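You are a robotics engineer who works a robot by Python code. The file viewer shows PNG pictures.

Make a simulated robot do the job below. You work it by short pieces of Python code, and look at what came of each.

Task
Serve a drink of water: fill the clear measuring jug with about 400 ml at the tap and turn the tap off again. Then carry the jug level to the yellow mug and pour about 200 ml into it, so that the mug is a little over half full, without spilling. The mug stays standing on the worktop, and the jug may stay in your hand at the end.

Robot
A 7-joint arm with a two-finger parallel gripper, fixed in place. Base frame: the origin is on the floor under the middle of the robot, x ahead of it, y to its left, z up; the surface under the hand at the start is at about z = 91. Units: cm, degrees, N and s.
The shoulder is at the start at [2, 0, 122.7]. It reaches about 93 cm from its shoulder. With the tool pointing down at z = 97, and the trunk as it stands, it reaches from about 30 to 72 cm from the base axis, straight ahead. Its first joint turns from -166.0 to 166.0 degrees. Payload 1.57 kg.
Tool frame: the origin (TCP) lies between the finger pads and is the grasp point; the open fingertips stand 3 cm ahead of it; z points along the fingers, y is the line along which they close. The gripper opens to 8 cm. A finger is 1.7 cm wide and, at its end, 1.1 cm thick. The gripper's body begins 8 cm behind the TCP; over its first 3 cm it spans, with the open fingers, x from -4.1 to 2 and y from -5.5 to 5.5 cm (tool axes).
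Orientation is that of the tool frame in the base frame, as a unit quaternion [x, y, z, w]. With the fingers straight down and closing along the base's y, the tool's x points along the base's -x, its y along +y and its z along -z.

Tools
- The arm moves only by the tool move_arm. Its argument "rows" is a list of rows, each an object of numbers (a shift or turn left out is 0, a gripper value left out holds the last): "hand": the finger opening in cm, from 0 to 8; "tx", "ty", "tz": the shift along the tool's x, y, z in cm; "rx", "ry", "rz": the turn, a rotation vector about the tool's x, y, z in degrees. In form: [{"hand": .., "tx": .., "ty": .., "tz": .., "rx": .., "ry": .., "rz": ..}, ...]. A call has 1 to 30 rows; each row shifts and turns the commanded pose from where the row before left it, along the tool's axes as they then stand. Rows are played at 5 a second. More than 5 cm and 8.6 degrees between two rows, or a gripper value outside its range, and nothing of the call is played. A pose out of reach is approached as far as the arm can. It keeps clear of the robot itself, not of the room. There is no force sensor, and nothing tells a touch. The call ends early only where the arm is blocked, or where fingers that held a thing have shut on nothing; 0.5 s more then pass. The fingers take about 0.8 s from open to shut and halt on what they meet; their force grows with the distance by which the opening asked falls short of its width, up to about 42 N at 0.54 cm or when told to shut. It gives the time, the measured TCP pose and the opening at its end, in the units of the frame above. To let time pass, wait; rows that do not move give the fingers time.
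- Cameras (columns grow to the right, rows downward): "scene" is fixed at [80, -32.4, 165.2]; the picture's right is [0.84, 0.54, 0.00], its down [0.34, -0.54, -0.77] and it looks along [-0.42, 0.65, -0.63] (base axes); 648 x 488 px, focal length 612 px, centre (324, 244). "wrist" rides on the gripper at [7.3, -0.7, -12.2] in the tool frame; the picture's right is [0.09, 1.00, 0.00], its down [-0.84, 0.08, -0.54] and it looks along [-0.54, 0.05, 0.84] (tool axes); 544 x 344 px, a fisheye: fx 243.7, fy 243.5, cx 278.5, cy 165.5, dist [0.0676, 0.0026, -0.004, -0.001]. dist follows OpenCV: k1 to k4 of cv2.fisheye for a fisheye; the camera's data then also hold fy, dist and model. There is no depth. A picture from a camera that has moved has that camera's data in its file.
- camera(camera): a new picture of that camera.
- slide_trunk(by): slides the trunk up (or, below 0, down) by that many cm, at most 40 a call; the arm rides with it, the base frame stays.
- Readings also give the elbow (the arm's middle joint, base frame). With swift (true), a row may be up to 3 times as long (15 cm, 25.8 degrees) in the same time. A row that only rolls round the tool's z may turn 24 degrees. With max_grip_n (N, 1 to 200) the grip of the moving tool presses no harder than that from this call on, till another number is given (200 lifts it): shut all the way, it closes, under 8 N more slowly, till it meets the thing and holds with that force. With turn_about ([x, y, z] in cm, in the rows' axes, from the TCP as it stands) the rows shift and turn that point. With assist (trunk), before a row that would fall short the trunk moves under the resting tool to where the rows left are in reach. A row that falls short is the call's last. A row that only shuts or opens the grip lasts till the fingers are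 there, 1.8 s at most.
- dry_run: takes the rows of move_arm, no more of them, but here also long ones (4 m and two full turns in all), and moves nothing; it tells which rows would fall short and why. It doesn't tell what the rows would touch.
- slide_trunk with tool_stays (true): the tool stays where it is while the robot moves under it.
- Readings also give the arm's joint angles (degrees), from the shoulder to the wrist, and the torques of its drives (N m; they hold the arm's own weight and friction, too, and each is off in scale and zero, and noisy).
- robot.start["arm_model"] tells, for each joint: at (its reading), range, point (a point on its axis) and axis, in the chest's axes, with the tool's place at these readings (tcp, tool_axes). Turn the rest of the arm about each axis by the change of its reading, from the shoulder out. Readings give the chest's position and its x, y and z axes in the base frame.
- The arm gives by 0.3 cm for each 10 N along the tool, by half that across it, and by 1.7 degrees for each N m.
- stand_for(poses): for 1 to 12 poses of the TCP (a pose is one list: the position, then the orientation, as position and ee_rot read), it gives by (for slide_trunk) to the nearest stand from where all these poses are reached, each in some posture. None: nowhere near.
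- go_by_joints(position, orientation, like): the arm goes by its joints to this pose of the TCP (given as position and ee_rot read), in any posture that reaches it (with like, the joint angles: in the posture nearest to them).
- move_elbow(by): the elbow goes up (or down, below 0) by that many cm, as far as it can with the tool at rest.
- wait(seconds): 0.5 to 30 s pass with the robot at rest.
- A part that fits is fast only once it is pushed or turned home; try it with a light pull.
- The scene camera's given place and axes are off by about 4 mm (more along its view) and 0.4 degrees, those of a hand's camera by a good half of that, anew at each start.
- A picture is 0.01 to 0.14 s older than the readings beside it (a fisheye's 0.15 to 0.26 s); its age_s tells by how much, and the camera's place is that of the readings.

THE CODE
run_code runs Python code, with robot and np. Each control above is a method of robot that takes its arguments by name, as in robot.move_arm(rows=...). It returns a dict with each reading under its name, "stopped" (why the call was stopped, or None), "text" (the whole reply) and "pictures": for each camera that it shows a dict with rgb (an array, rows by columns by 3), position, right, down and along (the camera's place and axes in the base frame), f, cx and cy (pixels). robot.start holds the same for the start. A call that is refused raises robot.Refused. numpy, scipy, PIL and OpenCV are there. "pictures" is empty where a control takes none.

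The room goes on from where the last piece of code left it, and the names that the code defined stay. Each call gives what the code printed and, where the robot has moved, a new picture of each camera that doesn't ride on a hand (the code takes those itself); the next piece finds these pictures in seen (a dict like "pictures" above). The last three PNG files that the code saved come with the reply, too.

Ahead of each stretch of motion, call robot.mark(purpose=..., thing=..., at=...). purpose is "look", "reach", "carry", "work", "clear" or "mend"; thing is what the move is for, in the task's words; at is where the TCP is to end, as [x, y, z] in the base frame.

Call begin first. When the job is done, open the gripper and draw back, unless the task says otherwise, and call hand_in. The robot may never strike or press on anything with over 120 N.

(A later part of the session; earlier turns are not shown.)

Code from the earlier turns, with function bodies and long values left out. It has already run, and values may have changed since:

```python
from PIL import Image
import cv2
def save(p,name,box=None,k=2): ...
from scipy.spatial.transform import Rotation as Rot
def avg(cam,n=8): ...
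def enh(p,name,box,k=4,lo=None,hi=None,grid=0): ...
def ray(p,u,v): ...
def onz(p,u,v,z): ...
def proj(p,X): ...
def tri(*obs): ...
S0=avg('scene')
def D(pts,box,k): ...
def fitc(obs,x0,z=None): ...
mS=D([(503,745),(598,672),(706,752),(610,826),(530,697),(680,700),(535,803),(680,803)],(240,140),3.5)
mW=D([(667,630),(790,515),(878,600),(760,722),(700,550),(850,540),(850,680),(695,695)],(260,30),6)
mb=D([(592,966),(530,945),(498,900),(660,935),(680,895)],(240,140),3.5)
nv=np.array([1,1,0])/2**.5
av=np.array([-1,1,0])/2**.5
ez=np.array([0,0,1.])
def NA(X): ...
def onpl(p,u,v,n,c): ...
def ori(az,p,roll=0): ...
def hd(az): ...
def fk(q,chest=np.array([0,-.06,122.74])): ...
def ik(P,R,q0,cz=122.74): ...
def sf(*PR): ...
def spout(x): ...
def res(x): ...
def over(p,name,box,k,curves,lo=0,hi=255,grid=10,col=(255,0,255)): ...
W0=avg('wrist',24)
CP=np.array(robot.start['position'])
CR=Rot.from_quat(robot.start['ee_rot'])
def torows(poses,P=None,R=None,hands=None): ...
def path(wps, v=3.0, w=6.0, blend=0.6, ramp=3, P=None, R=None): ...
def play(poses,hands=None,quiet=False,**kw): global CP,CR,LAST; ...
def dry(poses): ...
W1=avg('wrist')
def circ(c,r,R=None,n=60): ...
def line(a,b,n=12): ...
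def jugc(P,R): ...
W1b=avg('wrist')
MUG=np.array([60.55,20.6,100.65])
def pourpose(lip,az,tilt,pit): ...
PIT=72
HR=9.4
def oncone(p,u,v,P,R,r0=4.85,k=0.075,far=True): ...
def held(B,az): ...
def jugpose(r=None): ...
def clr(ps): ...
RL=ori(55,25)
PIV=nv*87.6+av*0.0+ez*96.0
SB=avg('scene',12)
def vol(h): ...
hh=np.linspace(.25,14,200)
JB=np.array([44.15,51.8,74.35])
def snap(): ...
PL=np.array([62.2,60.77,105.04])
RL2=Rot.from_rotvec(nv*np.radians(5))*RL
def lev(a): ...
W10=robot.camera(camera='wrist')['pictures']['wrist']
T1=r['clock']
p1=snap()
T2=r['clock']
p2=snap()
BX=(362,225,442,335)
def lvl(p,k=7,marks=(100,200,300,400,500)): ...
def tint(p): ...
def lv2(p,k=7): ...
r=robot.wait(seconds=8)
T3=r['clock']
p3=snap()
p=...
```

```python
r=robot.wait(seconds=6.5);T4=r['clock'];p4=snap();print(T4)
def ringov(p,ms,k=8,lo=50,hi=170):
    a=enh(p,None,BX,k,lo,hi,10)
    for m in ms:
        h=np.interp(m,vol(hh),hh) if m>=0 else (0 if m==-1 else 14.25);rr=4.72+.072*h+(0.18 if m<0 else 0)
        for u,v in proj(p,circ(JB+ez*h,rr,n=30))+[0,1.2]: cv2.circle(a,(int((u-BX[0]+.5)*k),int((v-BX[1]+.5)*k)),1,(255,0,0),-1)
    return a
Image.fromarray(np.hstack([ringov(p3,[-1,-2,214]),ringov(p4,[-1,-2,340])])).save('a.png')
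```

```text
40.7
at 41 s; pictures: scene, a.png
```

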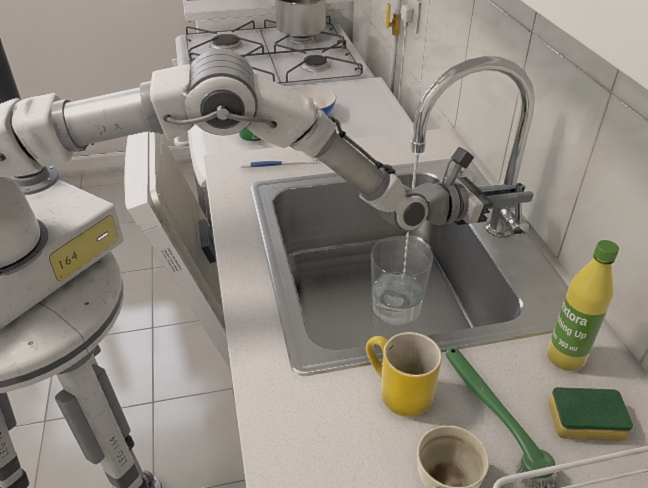

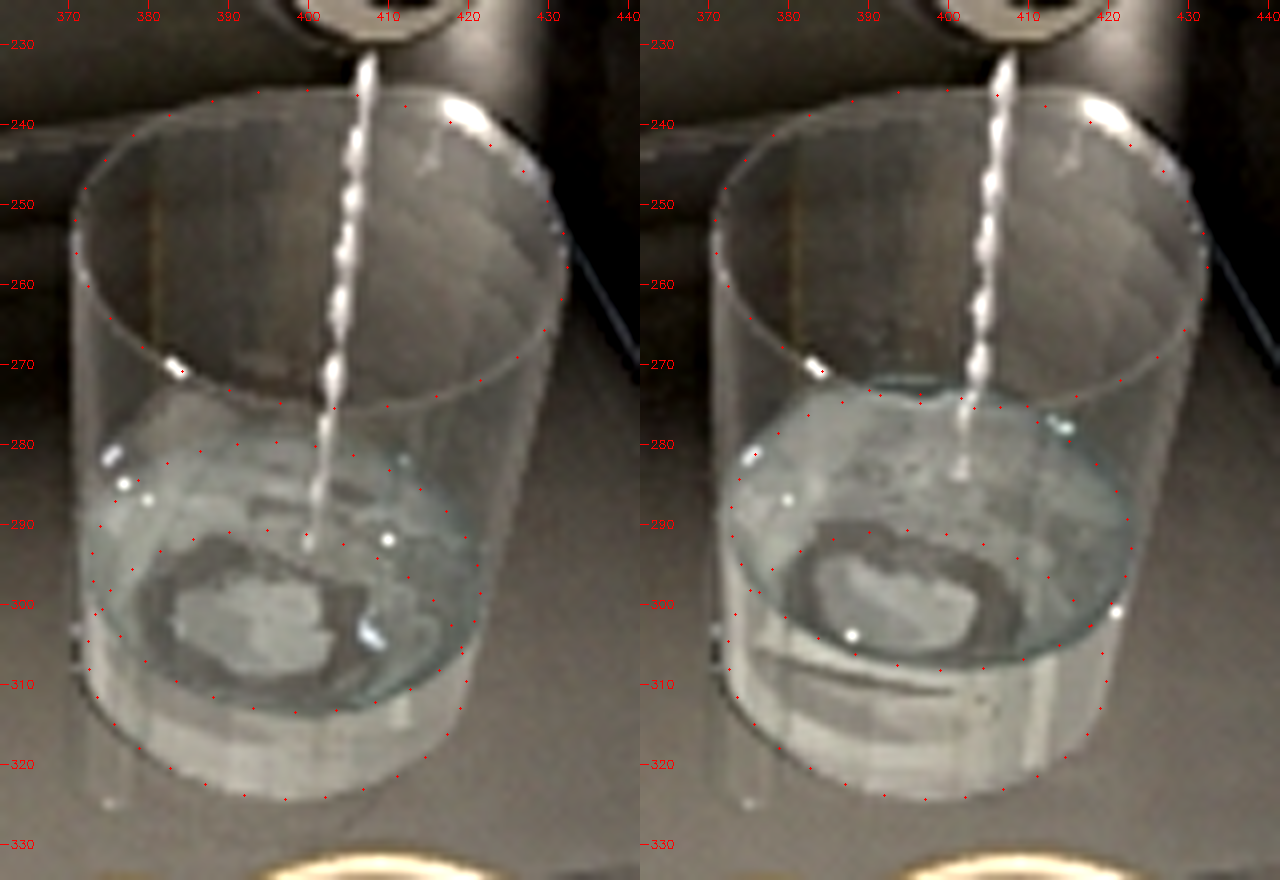

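```python
robot.mark(purpose='work',thing='tap lever',at=list(map(float,lev(-2.5)[0])))
robot.wait(seconds=1.6)
r=play([lev(10),lev(4),lev(0),lev(-2.5)])
robot.wait(seconds=1.0)
p5=avg('scene',6);W11=avg('wrist',3)
Image.fromarray(np.hstack([ringov(p5,[]),ringov(p5,[-1,-2,400])])).save('a.png')
enh(p5,'b.png',(380,110,560,260),6,0,255,10)
over(W11,'c.png',(200,80,340,240),4,[line([62.33,61.57,97.6],[62.75,61.15,106.7])])
```

```text
clock: 43.8
position: [62.34, 61.04, 104.76]
ee_rot: [0.766, 0.374, 0.446, -0.274]
finger_gap: 1.22
joint angles: [-26.0, 79.7, 43.4, 47.4, 103.4, -3.6, 35.3]
joint torques: [-0.19, -23.67, 5.47, -7.22, 0.1, 1.87, 0.04]
elbow: [33.28, 18.11, 126.58]
joints allow a turn about the tool's z of: [190.0, -210.0]
trunk travel left (down, up): [-40.7, 7.3]
chest position: [0.01, -0.03, 122.58]
chest axes: [[1.0, 0.0, 0.0002], [0.0, 1.0, 0.0002], [-0.0002, -0.0002, 1.0]]
rows 4 stopped None err [-0.14 -0.01 -0.3 ] [-0.57 -0.11  0.3 ]
at 45 s; pictures: scene, a.png, b.png, c.png
```

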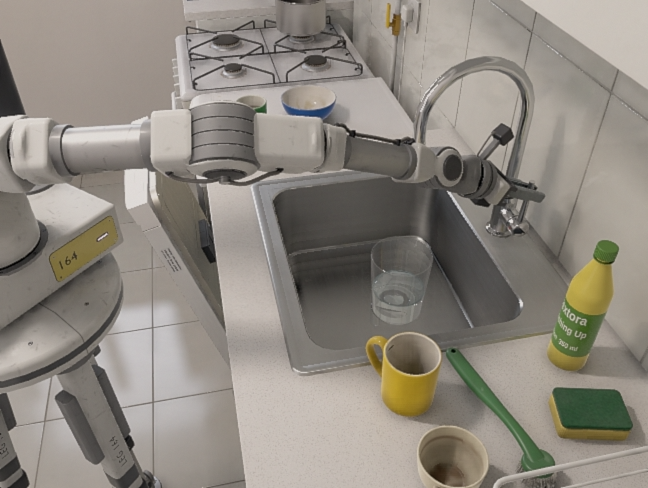

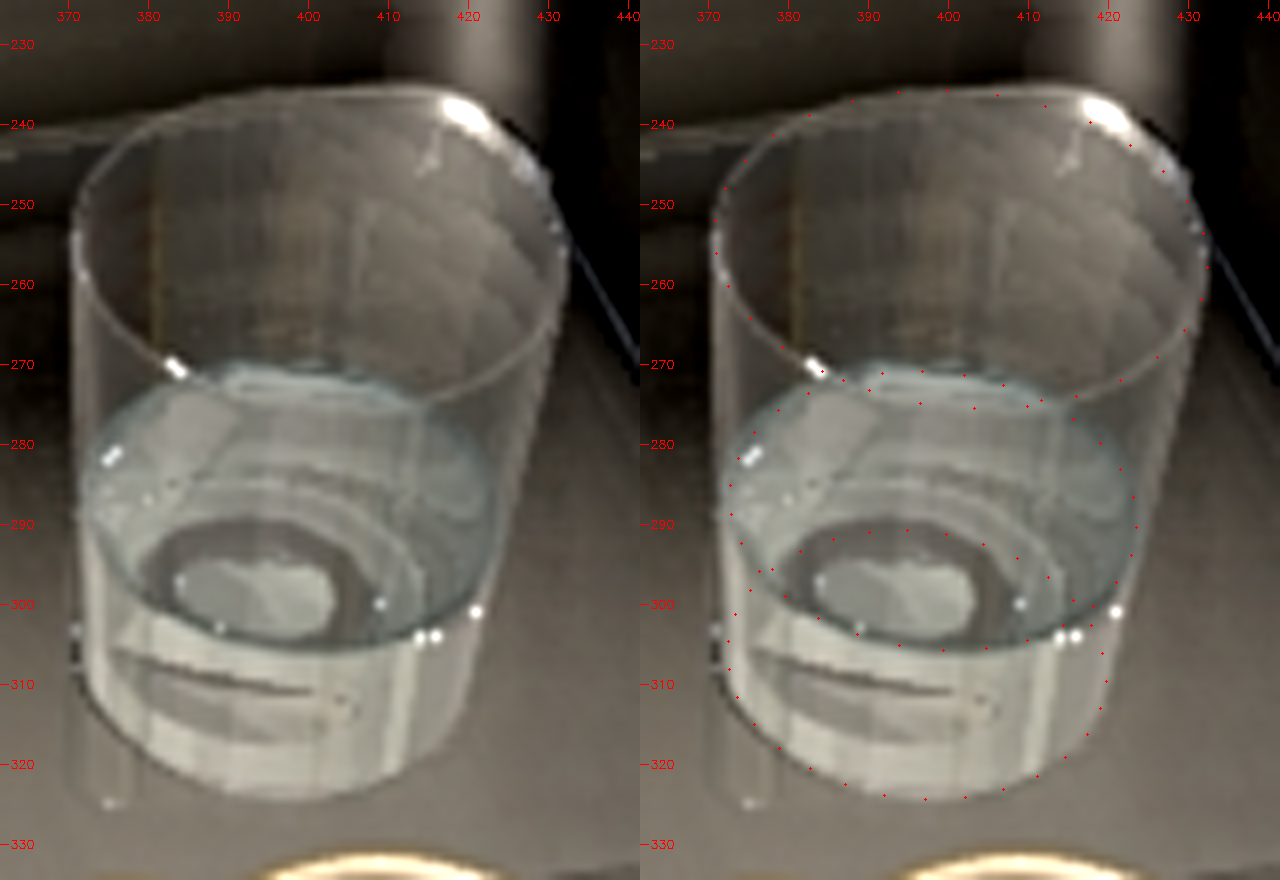

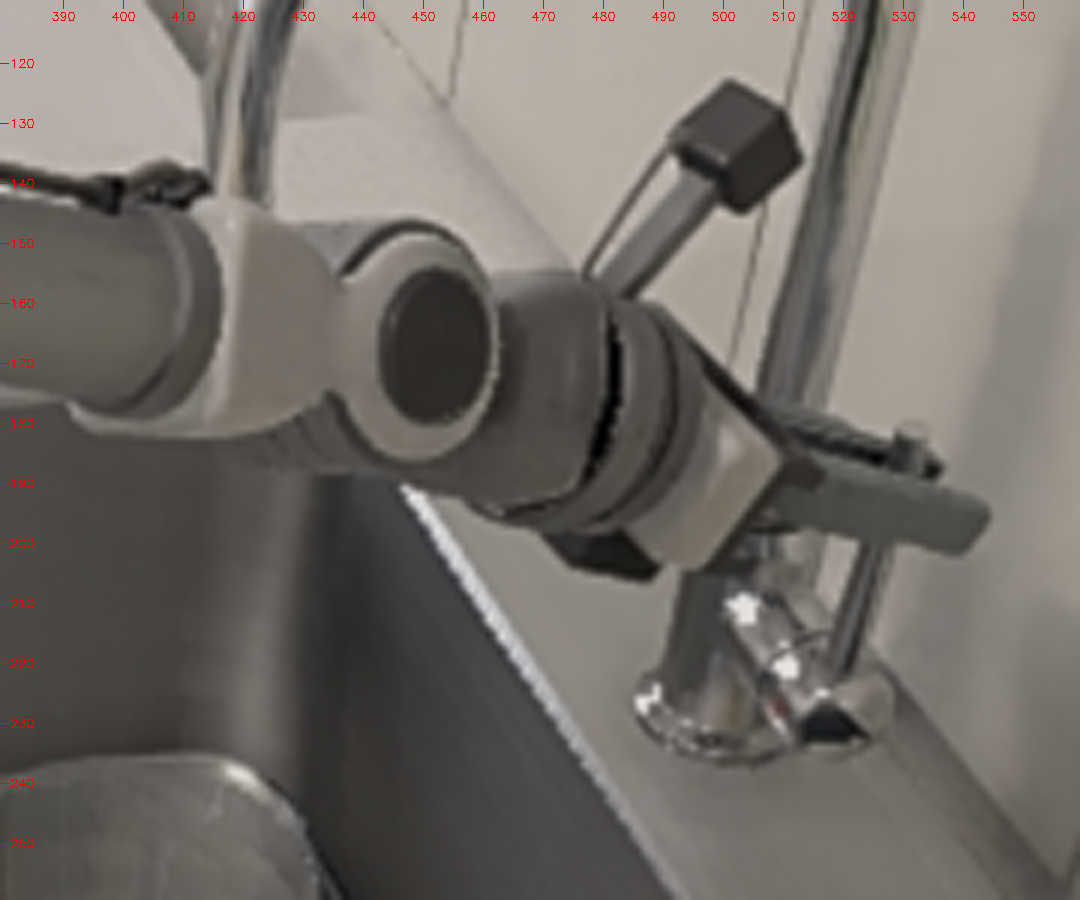

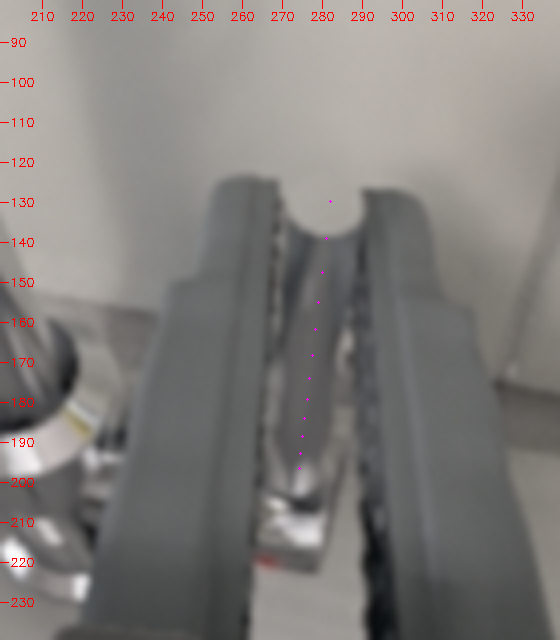

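```python
HZ=9.1
JG=np.array([44.05,51.8,74.4])
LIP=np.array([7.15,0,14.1])
def jugR(az,tilt): return Rot.from_euler('z',az,degrees=True)*Rot.from_euler('y',tilt,degrees=True)
def pourpose(lip,az,tilt):
    Rj=jugR(az,tilt);return lip+Rj.apply(np.array([-HR,0,HZ])-LIP),ori(az,PIT+tilt)
G2,RG=held(JG,90)
ps=path([(CP-7.5*hd(55)+[0,0,.5],ori(55,27)),(np.array([52,46.5,102]),ori(69,45)),(G2+[0,-0.6,10],RG)],v=3.2,w=7.3,blend=.6)
lip=MUG-1.5*hd(92)+[0,0,2]
print(len(ps),clr(ps))
dry(ps+[(G2,RG),held([44,39,95.5],90),held([50,11,97.5],92),held([60.5,7.2,96.5],92),pourpose(lip,92,50),pourpose(lip,92,82)])
assert clr(ps)>1
robot.mark(purpose='clear',thing='tap lever',at=list(map(float,CP-7.5*hd(55))))
play([(CP,CR)],hands=[3.5],quiet=True,max_grip_n=200)
robot.mark(purpose='reach',thing='clear measuring jug',at=list(map(float,G2)))
play(ps,hands=np.interp(np.arange(len(ps)),[4,9],[3.5,5.2]))
W12=avg('wrist');S12=avg('scene');
over(W12,'a.png',(170,0,400,250),4,jugc(JB,jugR(90,0)),30,240)
Image.fromarray(np.hstack([enh(S0,None,(400,130,550,250),4,0,255),enh(S12,None,(400,130,550,250),4,0,255)])).save('b.png')
```

```text
14 2.4
every row is in reach
rows 1 stopped None err [ 0.02  0.16 -0.13] [-0.08  0.23 -0.03]
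clock: 48.6
position: [44.02, 41.76, 93.57]
ee_rot: [0.699, 0.698, 0.111, -0.11]
finger_gap: 5.18
joint angles: [-49.4, 56.5, -14.4, 88.0, 50.1, 33.7, 90.7]
joint torques: [-0.69, -17.98, -1.49, -3.94, 0.33, 0.07, -0.02]
elbow: [23.12, 23.35, 139.99]
joints allow a turn about the tool's z of: [90.0, -340.0]
trunk travel left (down, up): [-40.7, 7.3]
chest position: [-0.05, -0.12, 122.76]
chest axes: [[1.0, 0.0, 0.0], [0.0, 1.0, 0.0], [0.0, 0.0, 1.0]]
rows 14 stopped None err [-0.03 -0.04  0.07] [-0.02 -0.07 -0.09]
at 49 s; pictures: scene, a.png, b.png
```

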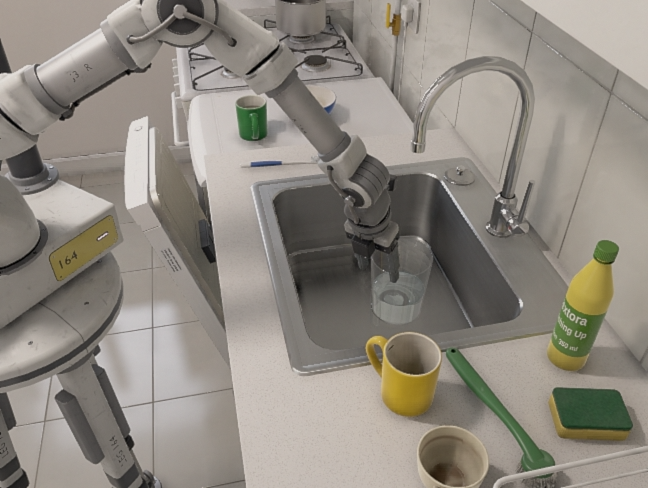

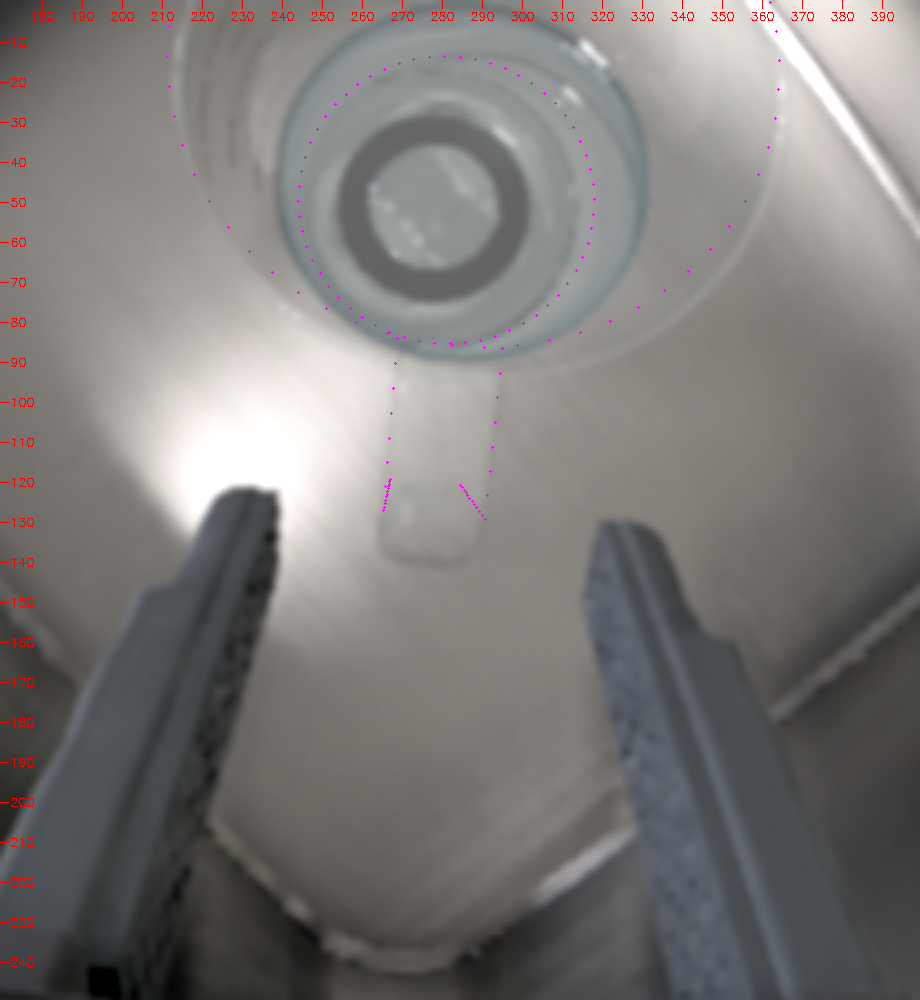

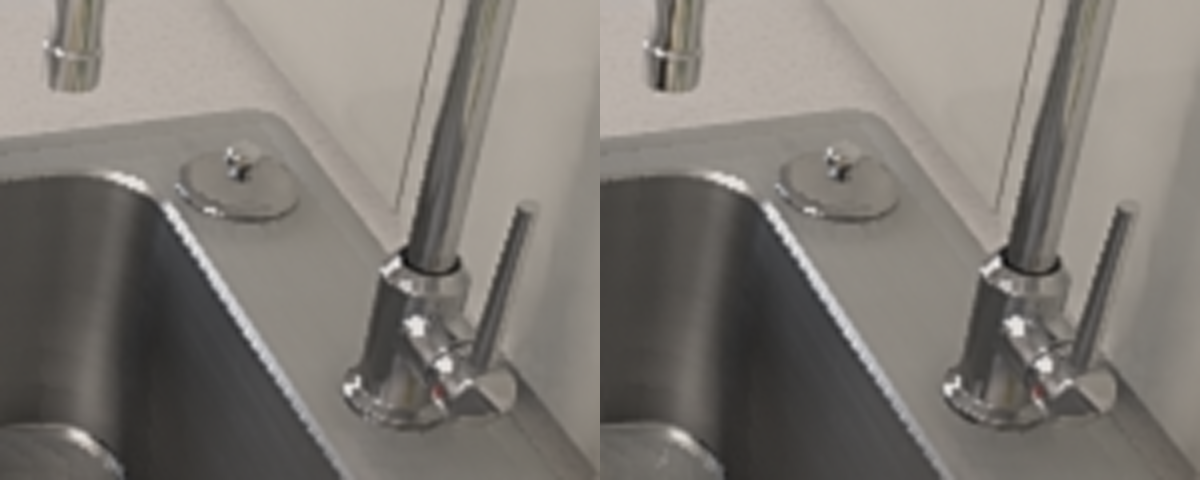

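```python
JG=np.array([44.07,51.75,74.4]);G2,RG=held(JG,90)
ps=path([(G2,RG)],v=2.6,ramp=2)
play(ps+[(G2,RG)],hands=[None]*len(ps)+[0],quiet=True);print(LAST['finger_gap'])
W13=avg('wrist',4)
assert 1.9<LAST['finger_gap']<2.5
robot.mark(purpose='carry',thing='clear measuring jug',at=list(map(float,held([60.5,7.2,96.5],92)[0])))
play(path([held([44.05,51,79],90),held([44,48,85],90)],v=2,ramp=3))
W14=avg('wrist',4);S14=avg('scene',4)
Image.fromarray(np.vstack([enh(W13,None,(150,0,450,200),3,0,255),enh(W14,None,(150,0,450,200),3,0,255)])).save('a.png')
over(S14,'b.png',(320,180,460,340),6,jugc(*jugpose()),30,200)
```

```text
rows 7 stopped None err [ 0.01 -0.01  0.04] [-0.01 -0.05 -0.17]
2.21
clock: 53.4
position: [44.05, 38.45, 94.09]
ee_rot: [0.699, 0.698, 0.112, -0.108]
finger_gap: 2.21
joint angles: [-45.8, 53.3, -12.4, 93.7, 50.0, 31.4, 86.5]
joint torques: [-0.49, -20.35, -1.13, -5.2, 0.8, 0.14, -0.1]
elbow: [24.16, 21.7, 141.56]
joints allow a turn about the tool's z of: [100.0, -340.0]
trunk travel left (down, up): [-40.7, 7.3]
chest position: [-0.02, -0.1, 122.76]
chest axes: [[1.0, 0.0, -0.0003], [0.0, 1.0, -0.0002], [0.0003, 0.0002, 1.0]]
rows 9 stopped None err [ 0.05 -0.15 -0.01] [-0.1  -0.31 -0.13]
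at 53 s; pictures: scene, a.png, b.png
```

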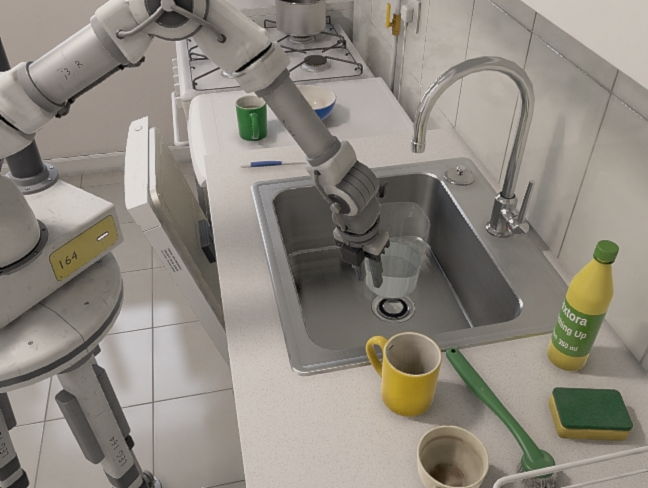

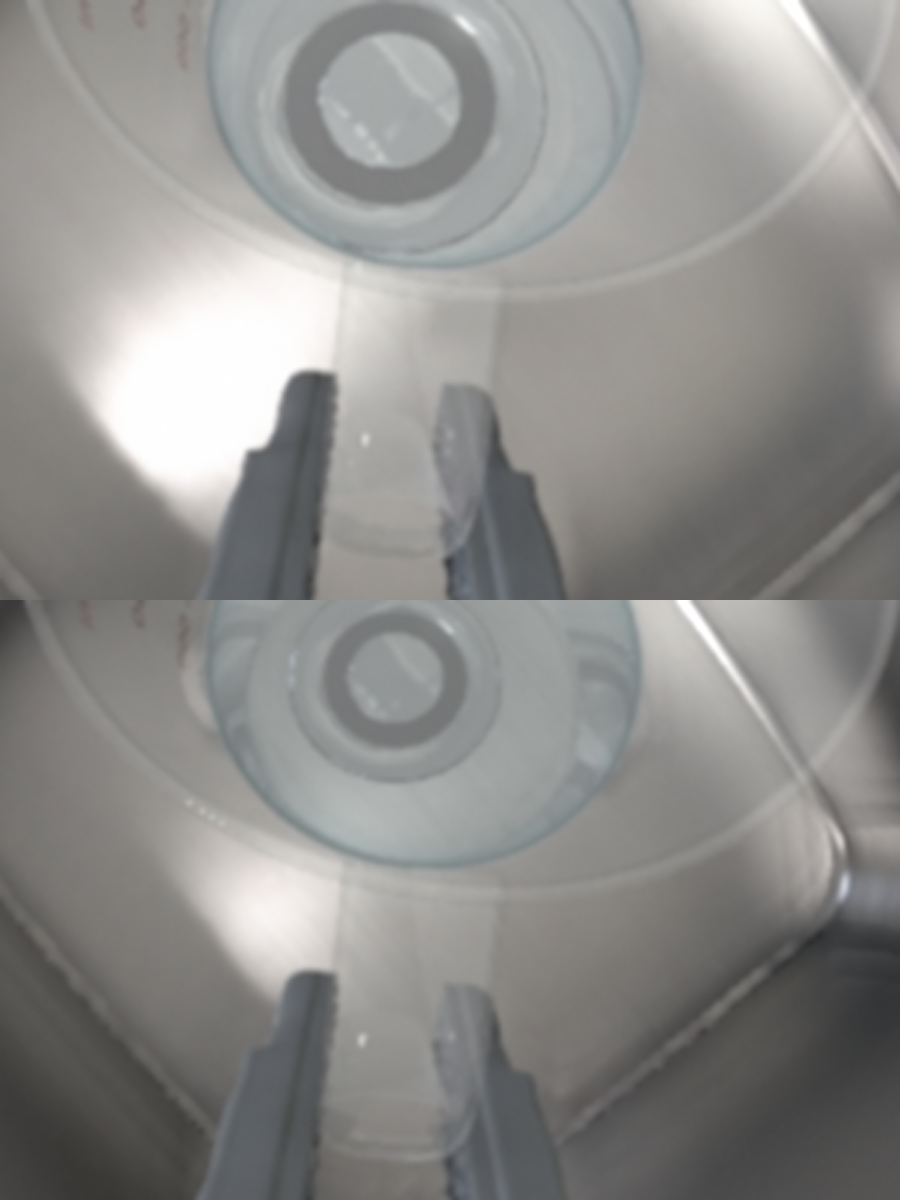

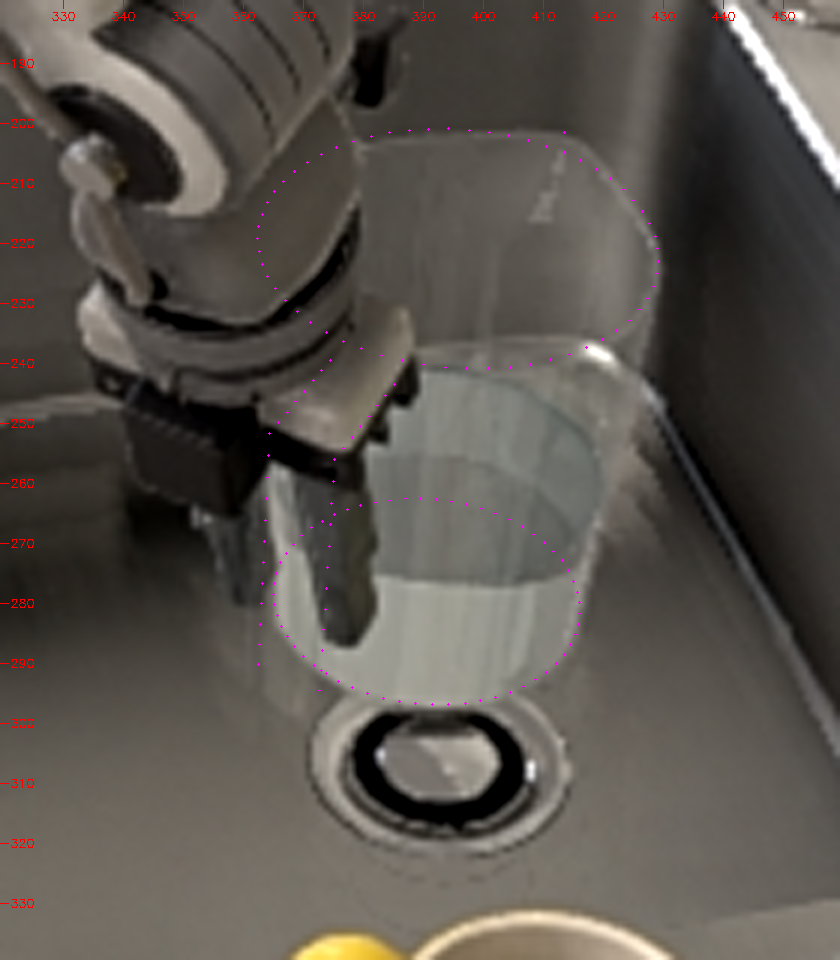

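```python
SM=avg('scene',12)
enh(SM,'a.png',(375,325,450,385),14,20,190,10)
enh(W1b,'b.png',(380,10,455,90),12,40,240,10)
mW1=D([(684,195),(775,83),(938,265),(840,368),(715,110),(880,130),(910,340),(725,295)],(240,0),4.5)
print(fitc([(S0,mS),(W1,mW1)],[60,20,100,4]));print(fitc([(W0,mW),(W1,mW1)],[60,20,100,4]))
# water ring in the wrist picture
wr=D([(207,50),(220,130),(280,215),(420,268),(540,232),(615,145),(642,50)],(150,0),3)
for h in (5,5.3,5.6,5.9): print(h,round(vol(h)),round(4.72+.072*(h-.25),2),fitc([(W13,wr)],[44,51.8,80,5],74.4+h)[0])
gx=np.mgrid[-6:6:.1,-6:6:.1,.3:14.25:.1].reshape(3,-1).T;gx=gx[np.hypot(gx[:,0],gx[:,1])<4.72+.072*(gx[:,2]-.25)]
for t in range(50,84,3):
    a=np.radians(t);H=-gx[:,0]*np.sin(a)+gx[:,2]*np.cos(a)
    print(t,[round((H<-x*np.sin(a)+z*np.cos(a)).sum()*.001) for x,z in((7.0,14.1),(5.75,14.25))])
```

```text
(array([ 60.79,  19.93, 101.52,   3.84]), array([ 0.09, -0.02,  0.  ,  0.02, -0.18,  0.12,  0.2 , -0.11,  0.  ,
        0.01,  0.01, -0.03, -0.09,  0.08, -0.06, -0.05]))
(array([ 60.77,  20.88, 100.35,   4.07]), array([ 0.17,  0.18, -0.09, -0.11,  0.46, -0.06,  0.02, -0.17, -0.19,
       -0.06,  0.15, -0.02, -0.26,  0.15,  0.04, -0.2 ]))
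5 357 5.06 [44.37 51.77 79.8   5.34]
5.3 381 5.08 [44.35 51.66 80.01  5.25]
5.6 406 5.11 [44.34 51.55 80.    5.16]
5.9 431 5.13 [44.32 51.44 80.83  5.07]
50 [441, 580]
53 [371, 519]
56 [305, 452]
59 [243, 387]
62 [187, 323]
65 [137, 264]
68 [93, 209]
71 [57, 158]
74 [28, 113]
77 [8, 73]
80 [0, 39]
83 [0, 13]
at 53 s; pictures: a.png, b.png
```

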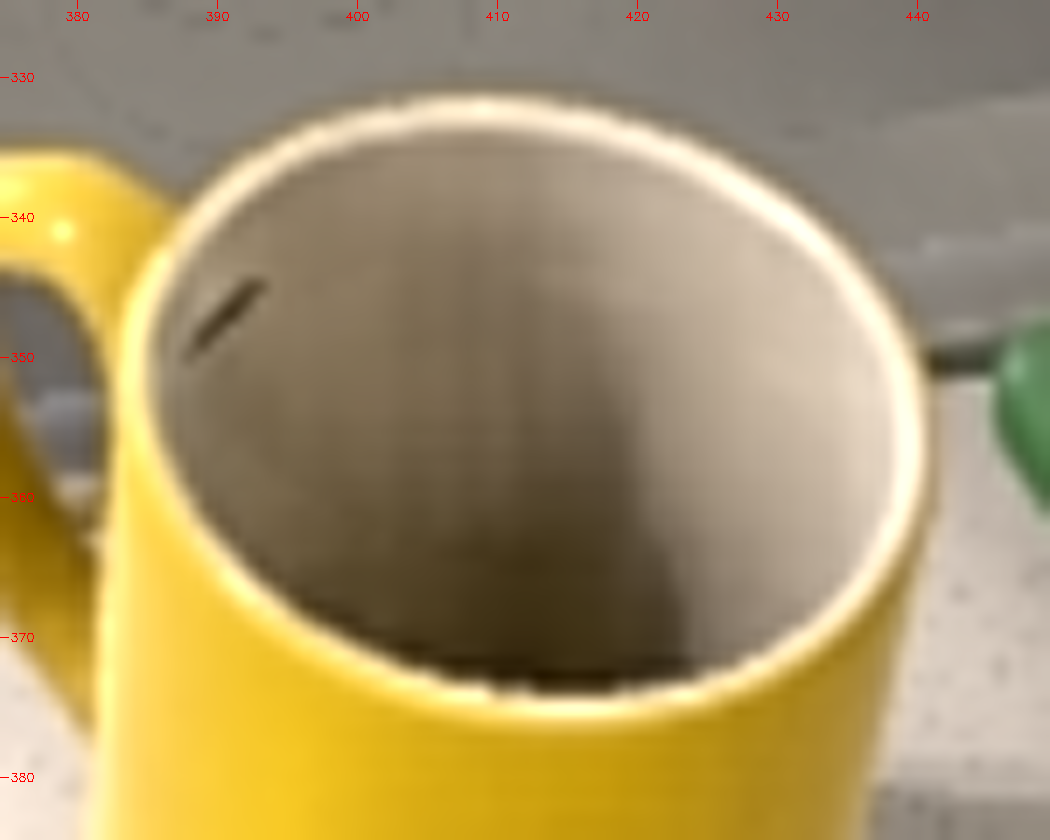

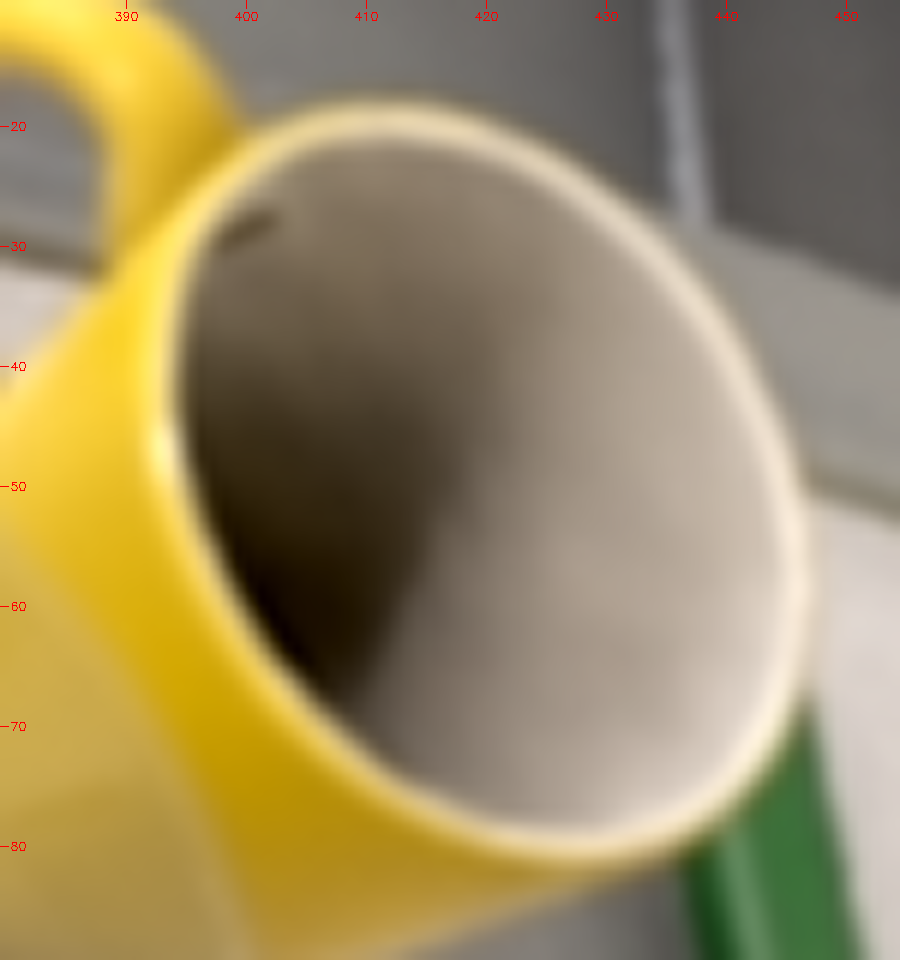

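```python
cS=D([(133,355),(485,112),(910,440),(565,710),(200,218),(300,150),(660,146),(780,213),(870,315),(870,572),(740,675),(380,675),(228,580),(160,475)],(375,325),14)
cW=D([(163,440),(385,120),(797,570),(560,842),(200,230),(275,146),(520,156),(660,262),(760,420),(775,710),(680,812),(400,803),(260,668),(195,550)],(380,10),12)
for off in([0,0],[0,1.0]): print(fitc([(SM,cS-off),(W1b,cW)],[60,20,100,4]))
for z in (100.5,101,101.5): print(z,fitc([(SM,cS-[0,1])],[60,20,100,4],z)[0],fitc([(W1b,cW)],[60,20,100,4],z)[0])
print('base',fitc([(S0,mb-[0,1])],[60,20,91,4],91.6)[0])
MUG=np.array([60.55,20.55,101.0]);PAZ=92
JP=np.vstack([circ([0,0,h],4.9+.072*h,n=48) for h in np.linspace(0,14.25,30)]+[line([5.6,0,10],[7.2,0,14.1])])
MP=np.vstack([circ([*MUG[:2],z],4.05,n=48) for z in np.linspace(91.3,101,12)]+[line([56.8,22.3,100],[54,23.5,99]),line([54,23.5,99],[55,23,93])])
CUP=np.vstack([circ([70.9,11.3,z],4.3,n=36) for z in (92,94,97)])
from scipy.spatial import cKDTree
tm,tc=cKDTree(MP),cKDTree(CUP)
def chk(ps):
    for P,R in ps:
        Rj=R*ori(0,PIT).inv();B=P-Rj.apply([-HR,0,HZ]);X=Rj.apply(JP)+B
        print(B.round(1),round(np.degrees(np.arccos(min(1,Rj.apply(ez)[2])))),'mug',tm.query(X)[0].min().round(1),'cup',tc.query(X)[0].min().round(1),'low',X[:,2].min().round(1))
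LP=MUG-1.3*hd(PAZ)+[0,0,2.2]
psA=path([held([44,40,96],90),held([45,24,97.5],90),held([50,10.5,97.5],91),held([60.6,7.2,96.5],PAZ)],v=3,ramp=3,blend=.9);print(len(psA),clr(psA));chk(psA)
psB=path([pourpose(LP-2.4*hd(PAZ)+[0,0,3.6],PAZ,24),pourpose(LP+[0,0,.3],PAZ,45)],v=3,w=5,P=psA[-1][0],R=psA[-1][1]);chk(psB);dry(psA)
```

```text
(array([ 60.75,  19.84, 101.48,   3.67]), array([ 0.08,  0.05,  0.02,  0.06,  0.06,  0.04,  0.02,  0.01, -0.01,
        0.03,  0.04,  0.06,  0.06,  0.01, -0.09,  0.01,  0.  , -0.06,
       -0.11, -0.01, -0.03, -0.05, -0.05,  0.02, -0.06,  0.03, -0.05,
       -0.08]))
(array([ 60.72,  19.85, 101.56,   3.66]), array([ 0.08,  0.14,  0.04, -0.02,  0.1 ,  0.11,  0.12,  0.09,  0.04,
        0.01, -0.01, -0.02,  0.  , -0.03, -0.04, -0.06, -0.05, -0.01,
       -0.12, -0.05, -0.12, -0.15, -0.13,  0.  , -0.03,  0.11,  0.03,
       -0.02]))
100.5 [ 60.36  20.79 100.     3.77] [ 60.85  20.75 100.     3.79]
101 [60.51 20.38 99.54  3.74] [ 60.81  20.3  100.     3.71]
101.5 [60.66 19.97 99.54  3.71] [60.77 19.84 99.78  3.63]
base [60.42 20.91 91.    3.82]
22 7.0
[44.  47.8 85.2] 0 mug 20.4 cup 35.2 low 85.2
[44.  47.  86.4] 0 mug 19.7 cup 34.6 low 86.4
[44.  45.4 88.5] 0 mug 18.4 cup 33.6 low 88.5
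[44.  43.7 90.9] 0 mug 17.0 cup 32.4 low 90.9
[44.  41.9 93.2] 0 mug 15.6 cup 31.2 low 93.2
[44.1 39.9 95. ] 0 mug 14.0 cup 29.8 low 95.0
[44.2 37.5 96. ] 0 mug 11.9 cup 28.1 low 96.0
[44.3 34.7 96.5] 0 mug 9.7 cup 26.1 low 96.5
[44.5 31.8 96.8] 0 mug 7.5 cup 24.1 low 96.8
[44.7 28.9 97. ] 0 mug 5.7 cup 22.3 low 97.0
[45.  26.  97.3] 0 mug 4.3 cup 20.6 low 97.3
[45.5 23.2 97.4] 0 mug 3.5 cup 18.8 low 97.4
[46.4 20.4 97.5] 0 mug 3.2 cup 17.0 low 97.5
[47.3 17.7 97.5] 0 mug 3.9 cup 15.2 low 97.5
[48.4 15.  97.5] 0 mug 4.2 cup 13.6 low 97.5
[49.6 12.5 97.5] 0 mug 4.4 cup 12.1 low 97.5
[51.4 10.6 97.3] 0 mug 4.3 cup 10.3 low 97.3
[53.8  9.4 97.1] 0 mug 3.8 cup 8.0 low 97.1
[56.5  8.5 96.9] 0 mug 3.5 cup 5.5 low 96.9
[59.   7.7 96.7] 0 mug 3.7 cup 3.2 low 96.7
[60.3  7.3 96.5] 0 mug 4.0 cup 2.1 low 96.5
[60.6  7.2 96.5] 0 mug 4.1 cup 1.9 low 96.5
[60.6  7.2 96.5] 0 mug 4.1 cup 1.9 low 96.4
[60.7  7.  96.4] 3 mug 4.0 cup 1.9 low 96.2
[60.8  6.5 96.4] 7 mug 4.0 cup 2.0 low 95.8
[60.9  6.  96.4] 13 mug 3.9 cup 2.0 low 95.4
[61.   5.4 96.5] 18 mug 3.8 cup 2.1 low 95.1
[61.1  4.9 96.7] 22 mug 3.6 cup 2.2 low 94.9
[61.1  4.6 97. ] 27 mug 3.2 cup 2.3 low 94.7
[61.1  4.5 97.3] 32 mug 2.6 cup 2.3 low 94.7
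[61.1  4.4 97.8] 38 mug 1.9 cup 2.4 low 94.8
[61.1  4.3 98.2] 42 mug 1.4 cup 2.5 low 95.0
[61.1  4.2 98.5] 45 mug 1.2 cup 2.6 low 95.1
[61.1  4.2 98.6] 45 mug 1.1 cup 2.6 low 95.1
every row is in reach
at 53 s; pictures: scene
```

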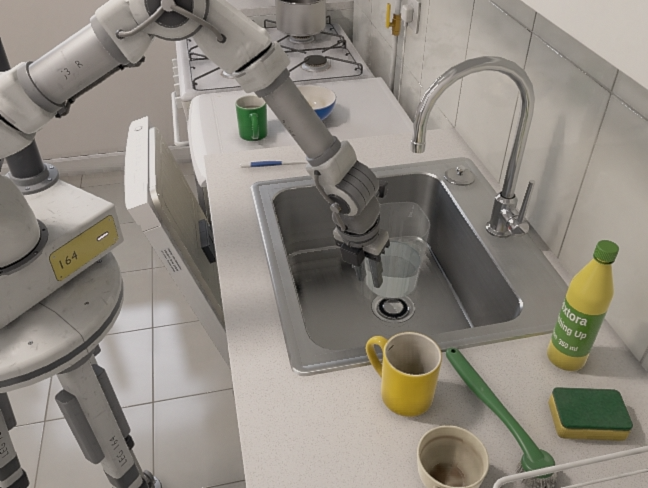

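```python
PAZ=90;MUG=np.array([60.55,20.6,100.7]);LP=np.array([60.45,19.3,103.4])
psA=path([held([44,40,96],90),held([44.6,24,97.5],90),held([49.5,10.5,97.7],90),held([60.2,7.2,97.2],PAZ)],v=3,ramp=3,blend=.9)
psB=path([pourpose(LP-2.4*hd(PAZ)+[0,0,3.9],PAZ,24),pourpose(LP+[0,0,.7],PAZ,44)],v=3,w=5,P=psA[-1][0],R=psA[-1][1])
t=robot.dry_run(rows=torows(psA[::2]+psB[::2]+[pourpose(LP,PAZ,a) for a in(55,65,75)]))['text'];print(t);assert 'every row' in t
robot.mark(purpose='carry',thing='clear measuring jug',at=list(map(float,psA[-1][0])))
r=play(psA,quiet=True);assert not r['stopped']
WA=robot.camera(camera='wrist')['pictures']['wrist']
robot.mark(purpose='work',thing='pour water from the jug into the yellow mug',at=list(map(float,pourpose(LP,PAZ,63)[0])))
play(psB)
W15=avg('wrist',6);S15=avg('scene',8);save(W15,'w.png')
over(S15,'b.png',(310,280,480,488),5,jugc(*jugpose())+[circ(MUG,3.77)],0,230)
```

```text
every row is in reach
rows 22 stopped None err [-0.07  0.06 -0.06] [-0.1  -0.31 -0.13]
clock: 61.3
position: [60.59, 4.04, 112.0]
ee_rot: [0.688, 0.691, -0.157, 0.157]
finger_gap: 2.21
joint angles: [-38.6, 55.3, -48.4, 71.3, 13.3, 68.0, 89.6]
joint torques: [-0.56, -19.32, -6.39, -5.39, -0.66, 0.03, 0.01]
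elbow: [27.6, 17.53, 141.34]
joints allow a turn about the tool's z of: [100.0, -290.0]
trunk travel left (down, up): [-40.7, 7.3]
chest position: [0.03, 0.11, 122.56]
chest axes: [[1.0, 0.0, -0.0003], [0.0, 1.0, -0.0001], [0.0003, 0.0001, 1.0]]
rows 12 stopped None err [0.14 0.12 0.  ] [0.34 0.05 0.24]
at 63 s; pictures: scene, w.png, b.png
```

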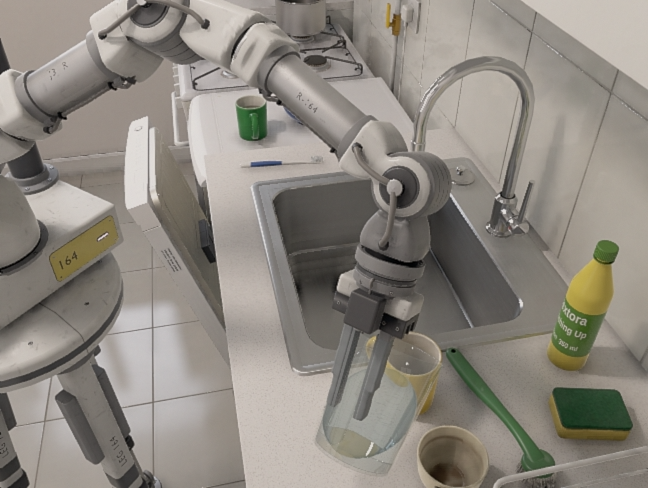

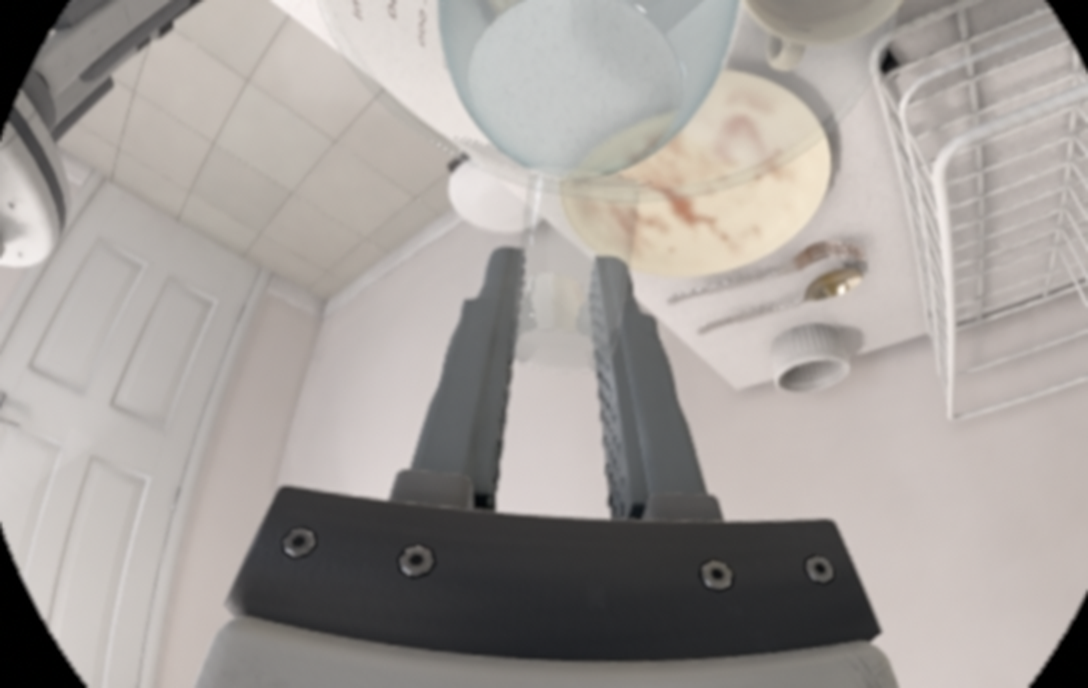

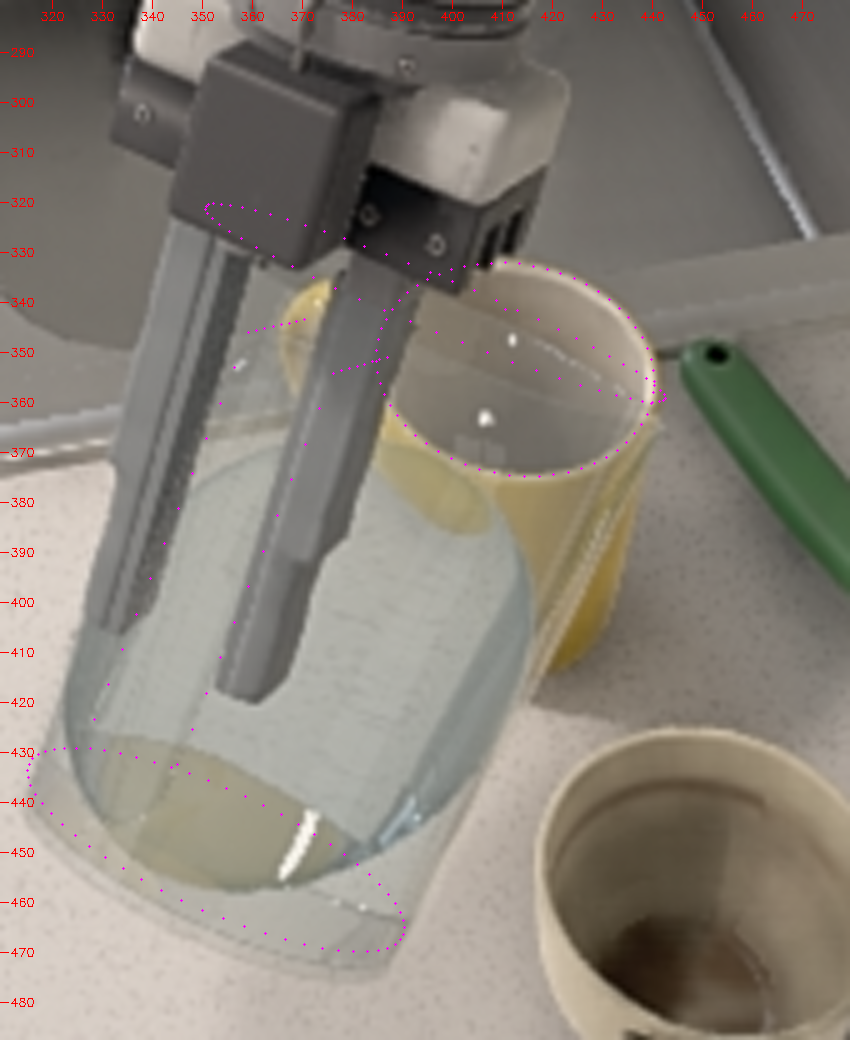

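```python
def hp(p,box,k):
    a=(p['f32'] if 'f32' in p else p['rgb'].astype(np.float32)).mean(2);a=cv2.GaussianBlur(a,(0,0),.7)-cv2.GaussianBlur(a,(0,0),4)
    return enh({'f32':np.repeat(a[...,None],3,2)},None,box,k,-10,10,20)
Image.fromarray(np.vstack([hp(p,(150,0,460,110),3.5) for p in (W13,WA,W15)])).save('a.png')
P=np.array(LAST['position']);R=Rot.from_quat(LAST['ee_rot'])
ft=[P+R.apply(line([x,y,3],[x,y,-3],13)) for x in(-.85,.85) for y in(-1.1,1.1,2.2)]
over(S15,'b.png',(310,320,450,480),7,ft+jugc(*jugpose())[:3],60,220)
```

```text
at 63 s; pictures: a.png, b.png
```

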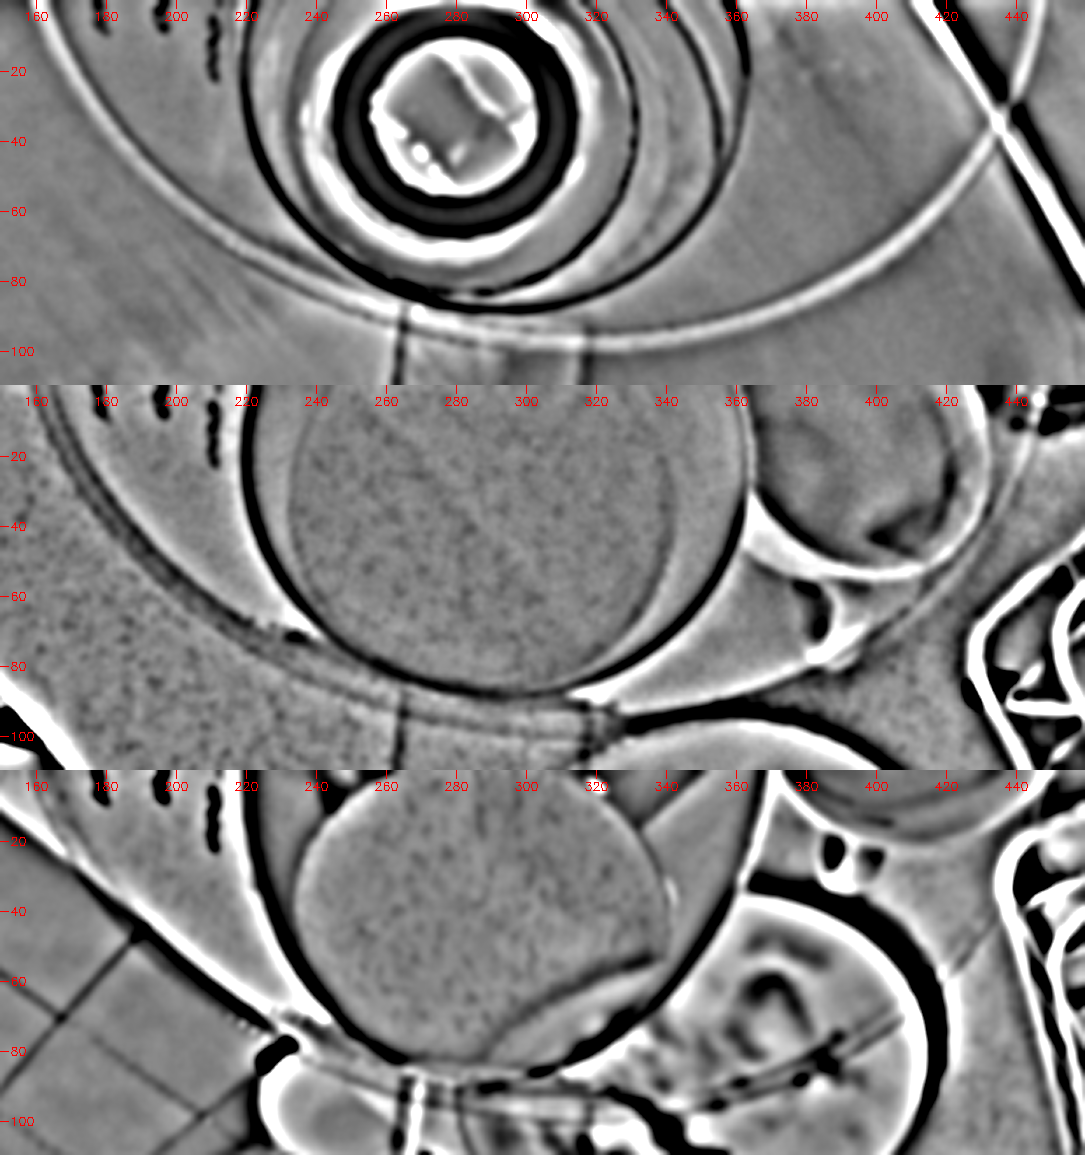

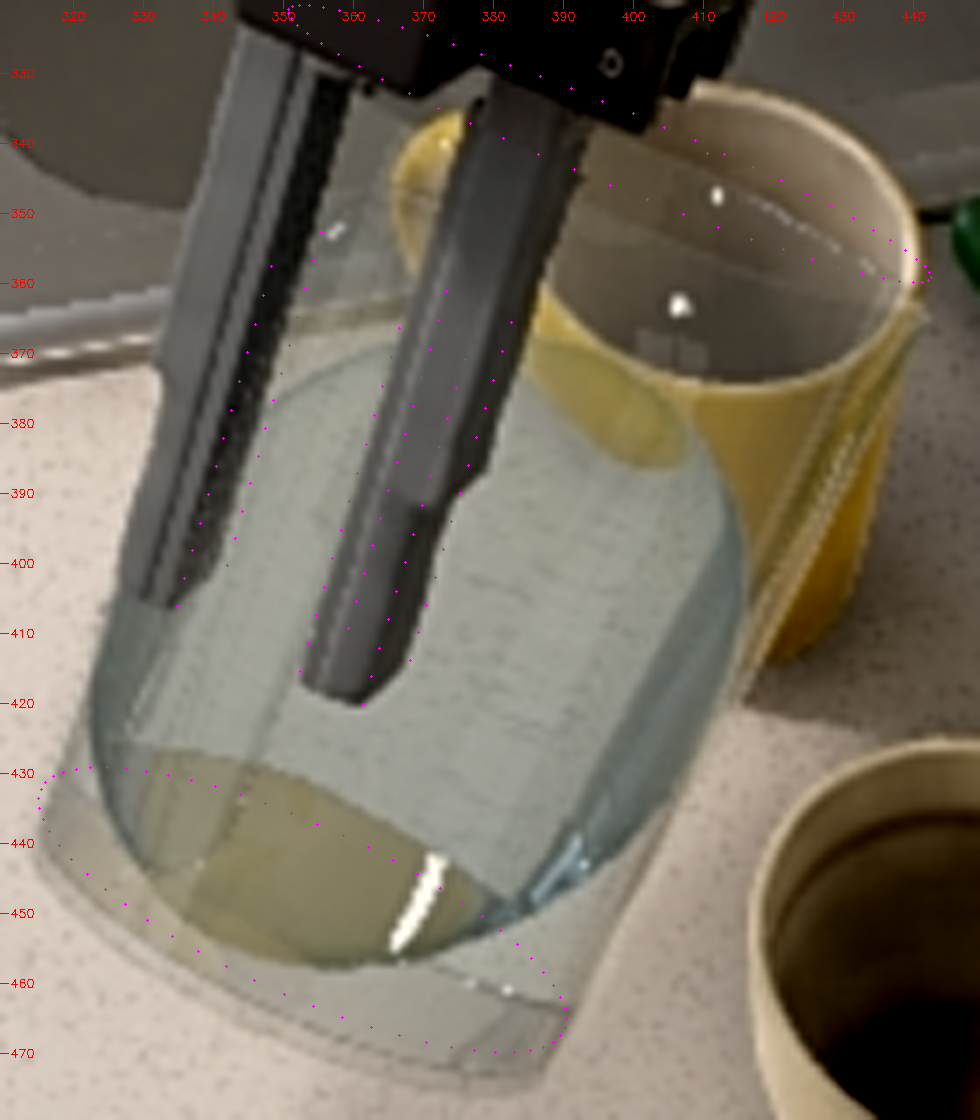

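```python
LP=np.array([60.4,19.7,103.0]);MUG=np.array([60.4,20.9,100.35])
L0=np.array([60.45,19.3,104.1])
ps=[pourpose(L0+(LP-L0)*s,PAZ,a) for s,a in[(.2,45.5),(.6,48),(.9,50.3),(1,52),(1,53.5),(1,54.8),(1,56),(1,57)]]
r=play(ps,quiet=True);q1=snap();print(r['clock'])
r=robot.wait(seconds=1.0);q2=snap();Wq=robot.camera(camera='wrist')['pictures']['wrist']
MB=(340,315,450,470)
Image.fromarray(np.hstack([enh(q,None,MB,6,50,210,10) for q in(q1,q2)])).save('a.png')
enh(Wq,'b.png',(150,0,460,110),3.5,100,240,20)
```

```text
rows 8 stopped None err [0.23 0.1  0.02] [ 0.16 -0.13  0.13]
64.5
at 67 s; pictures: scene, a.png, b.png
```

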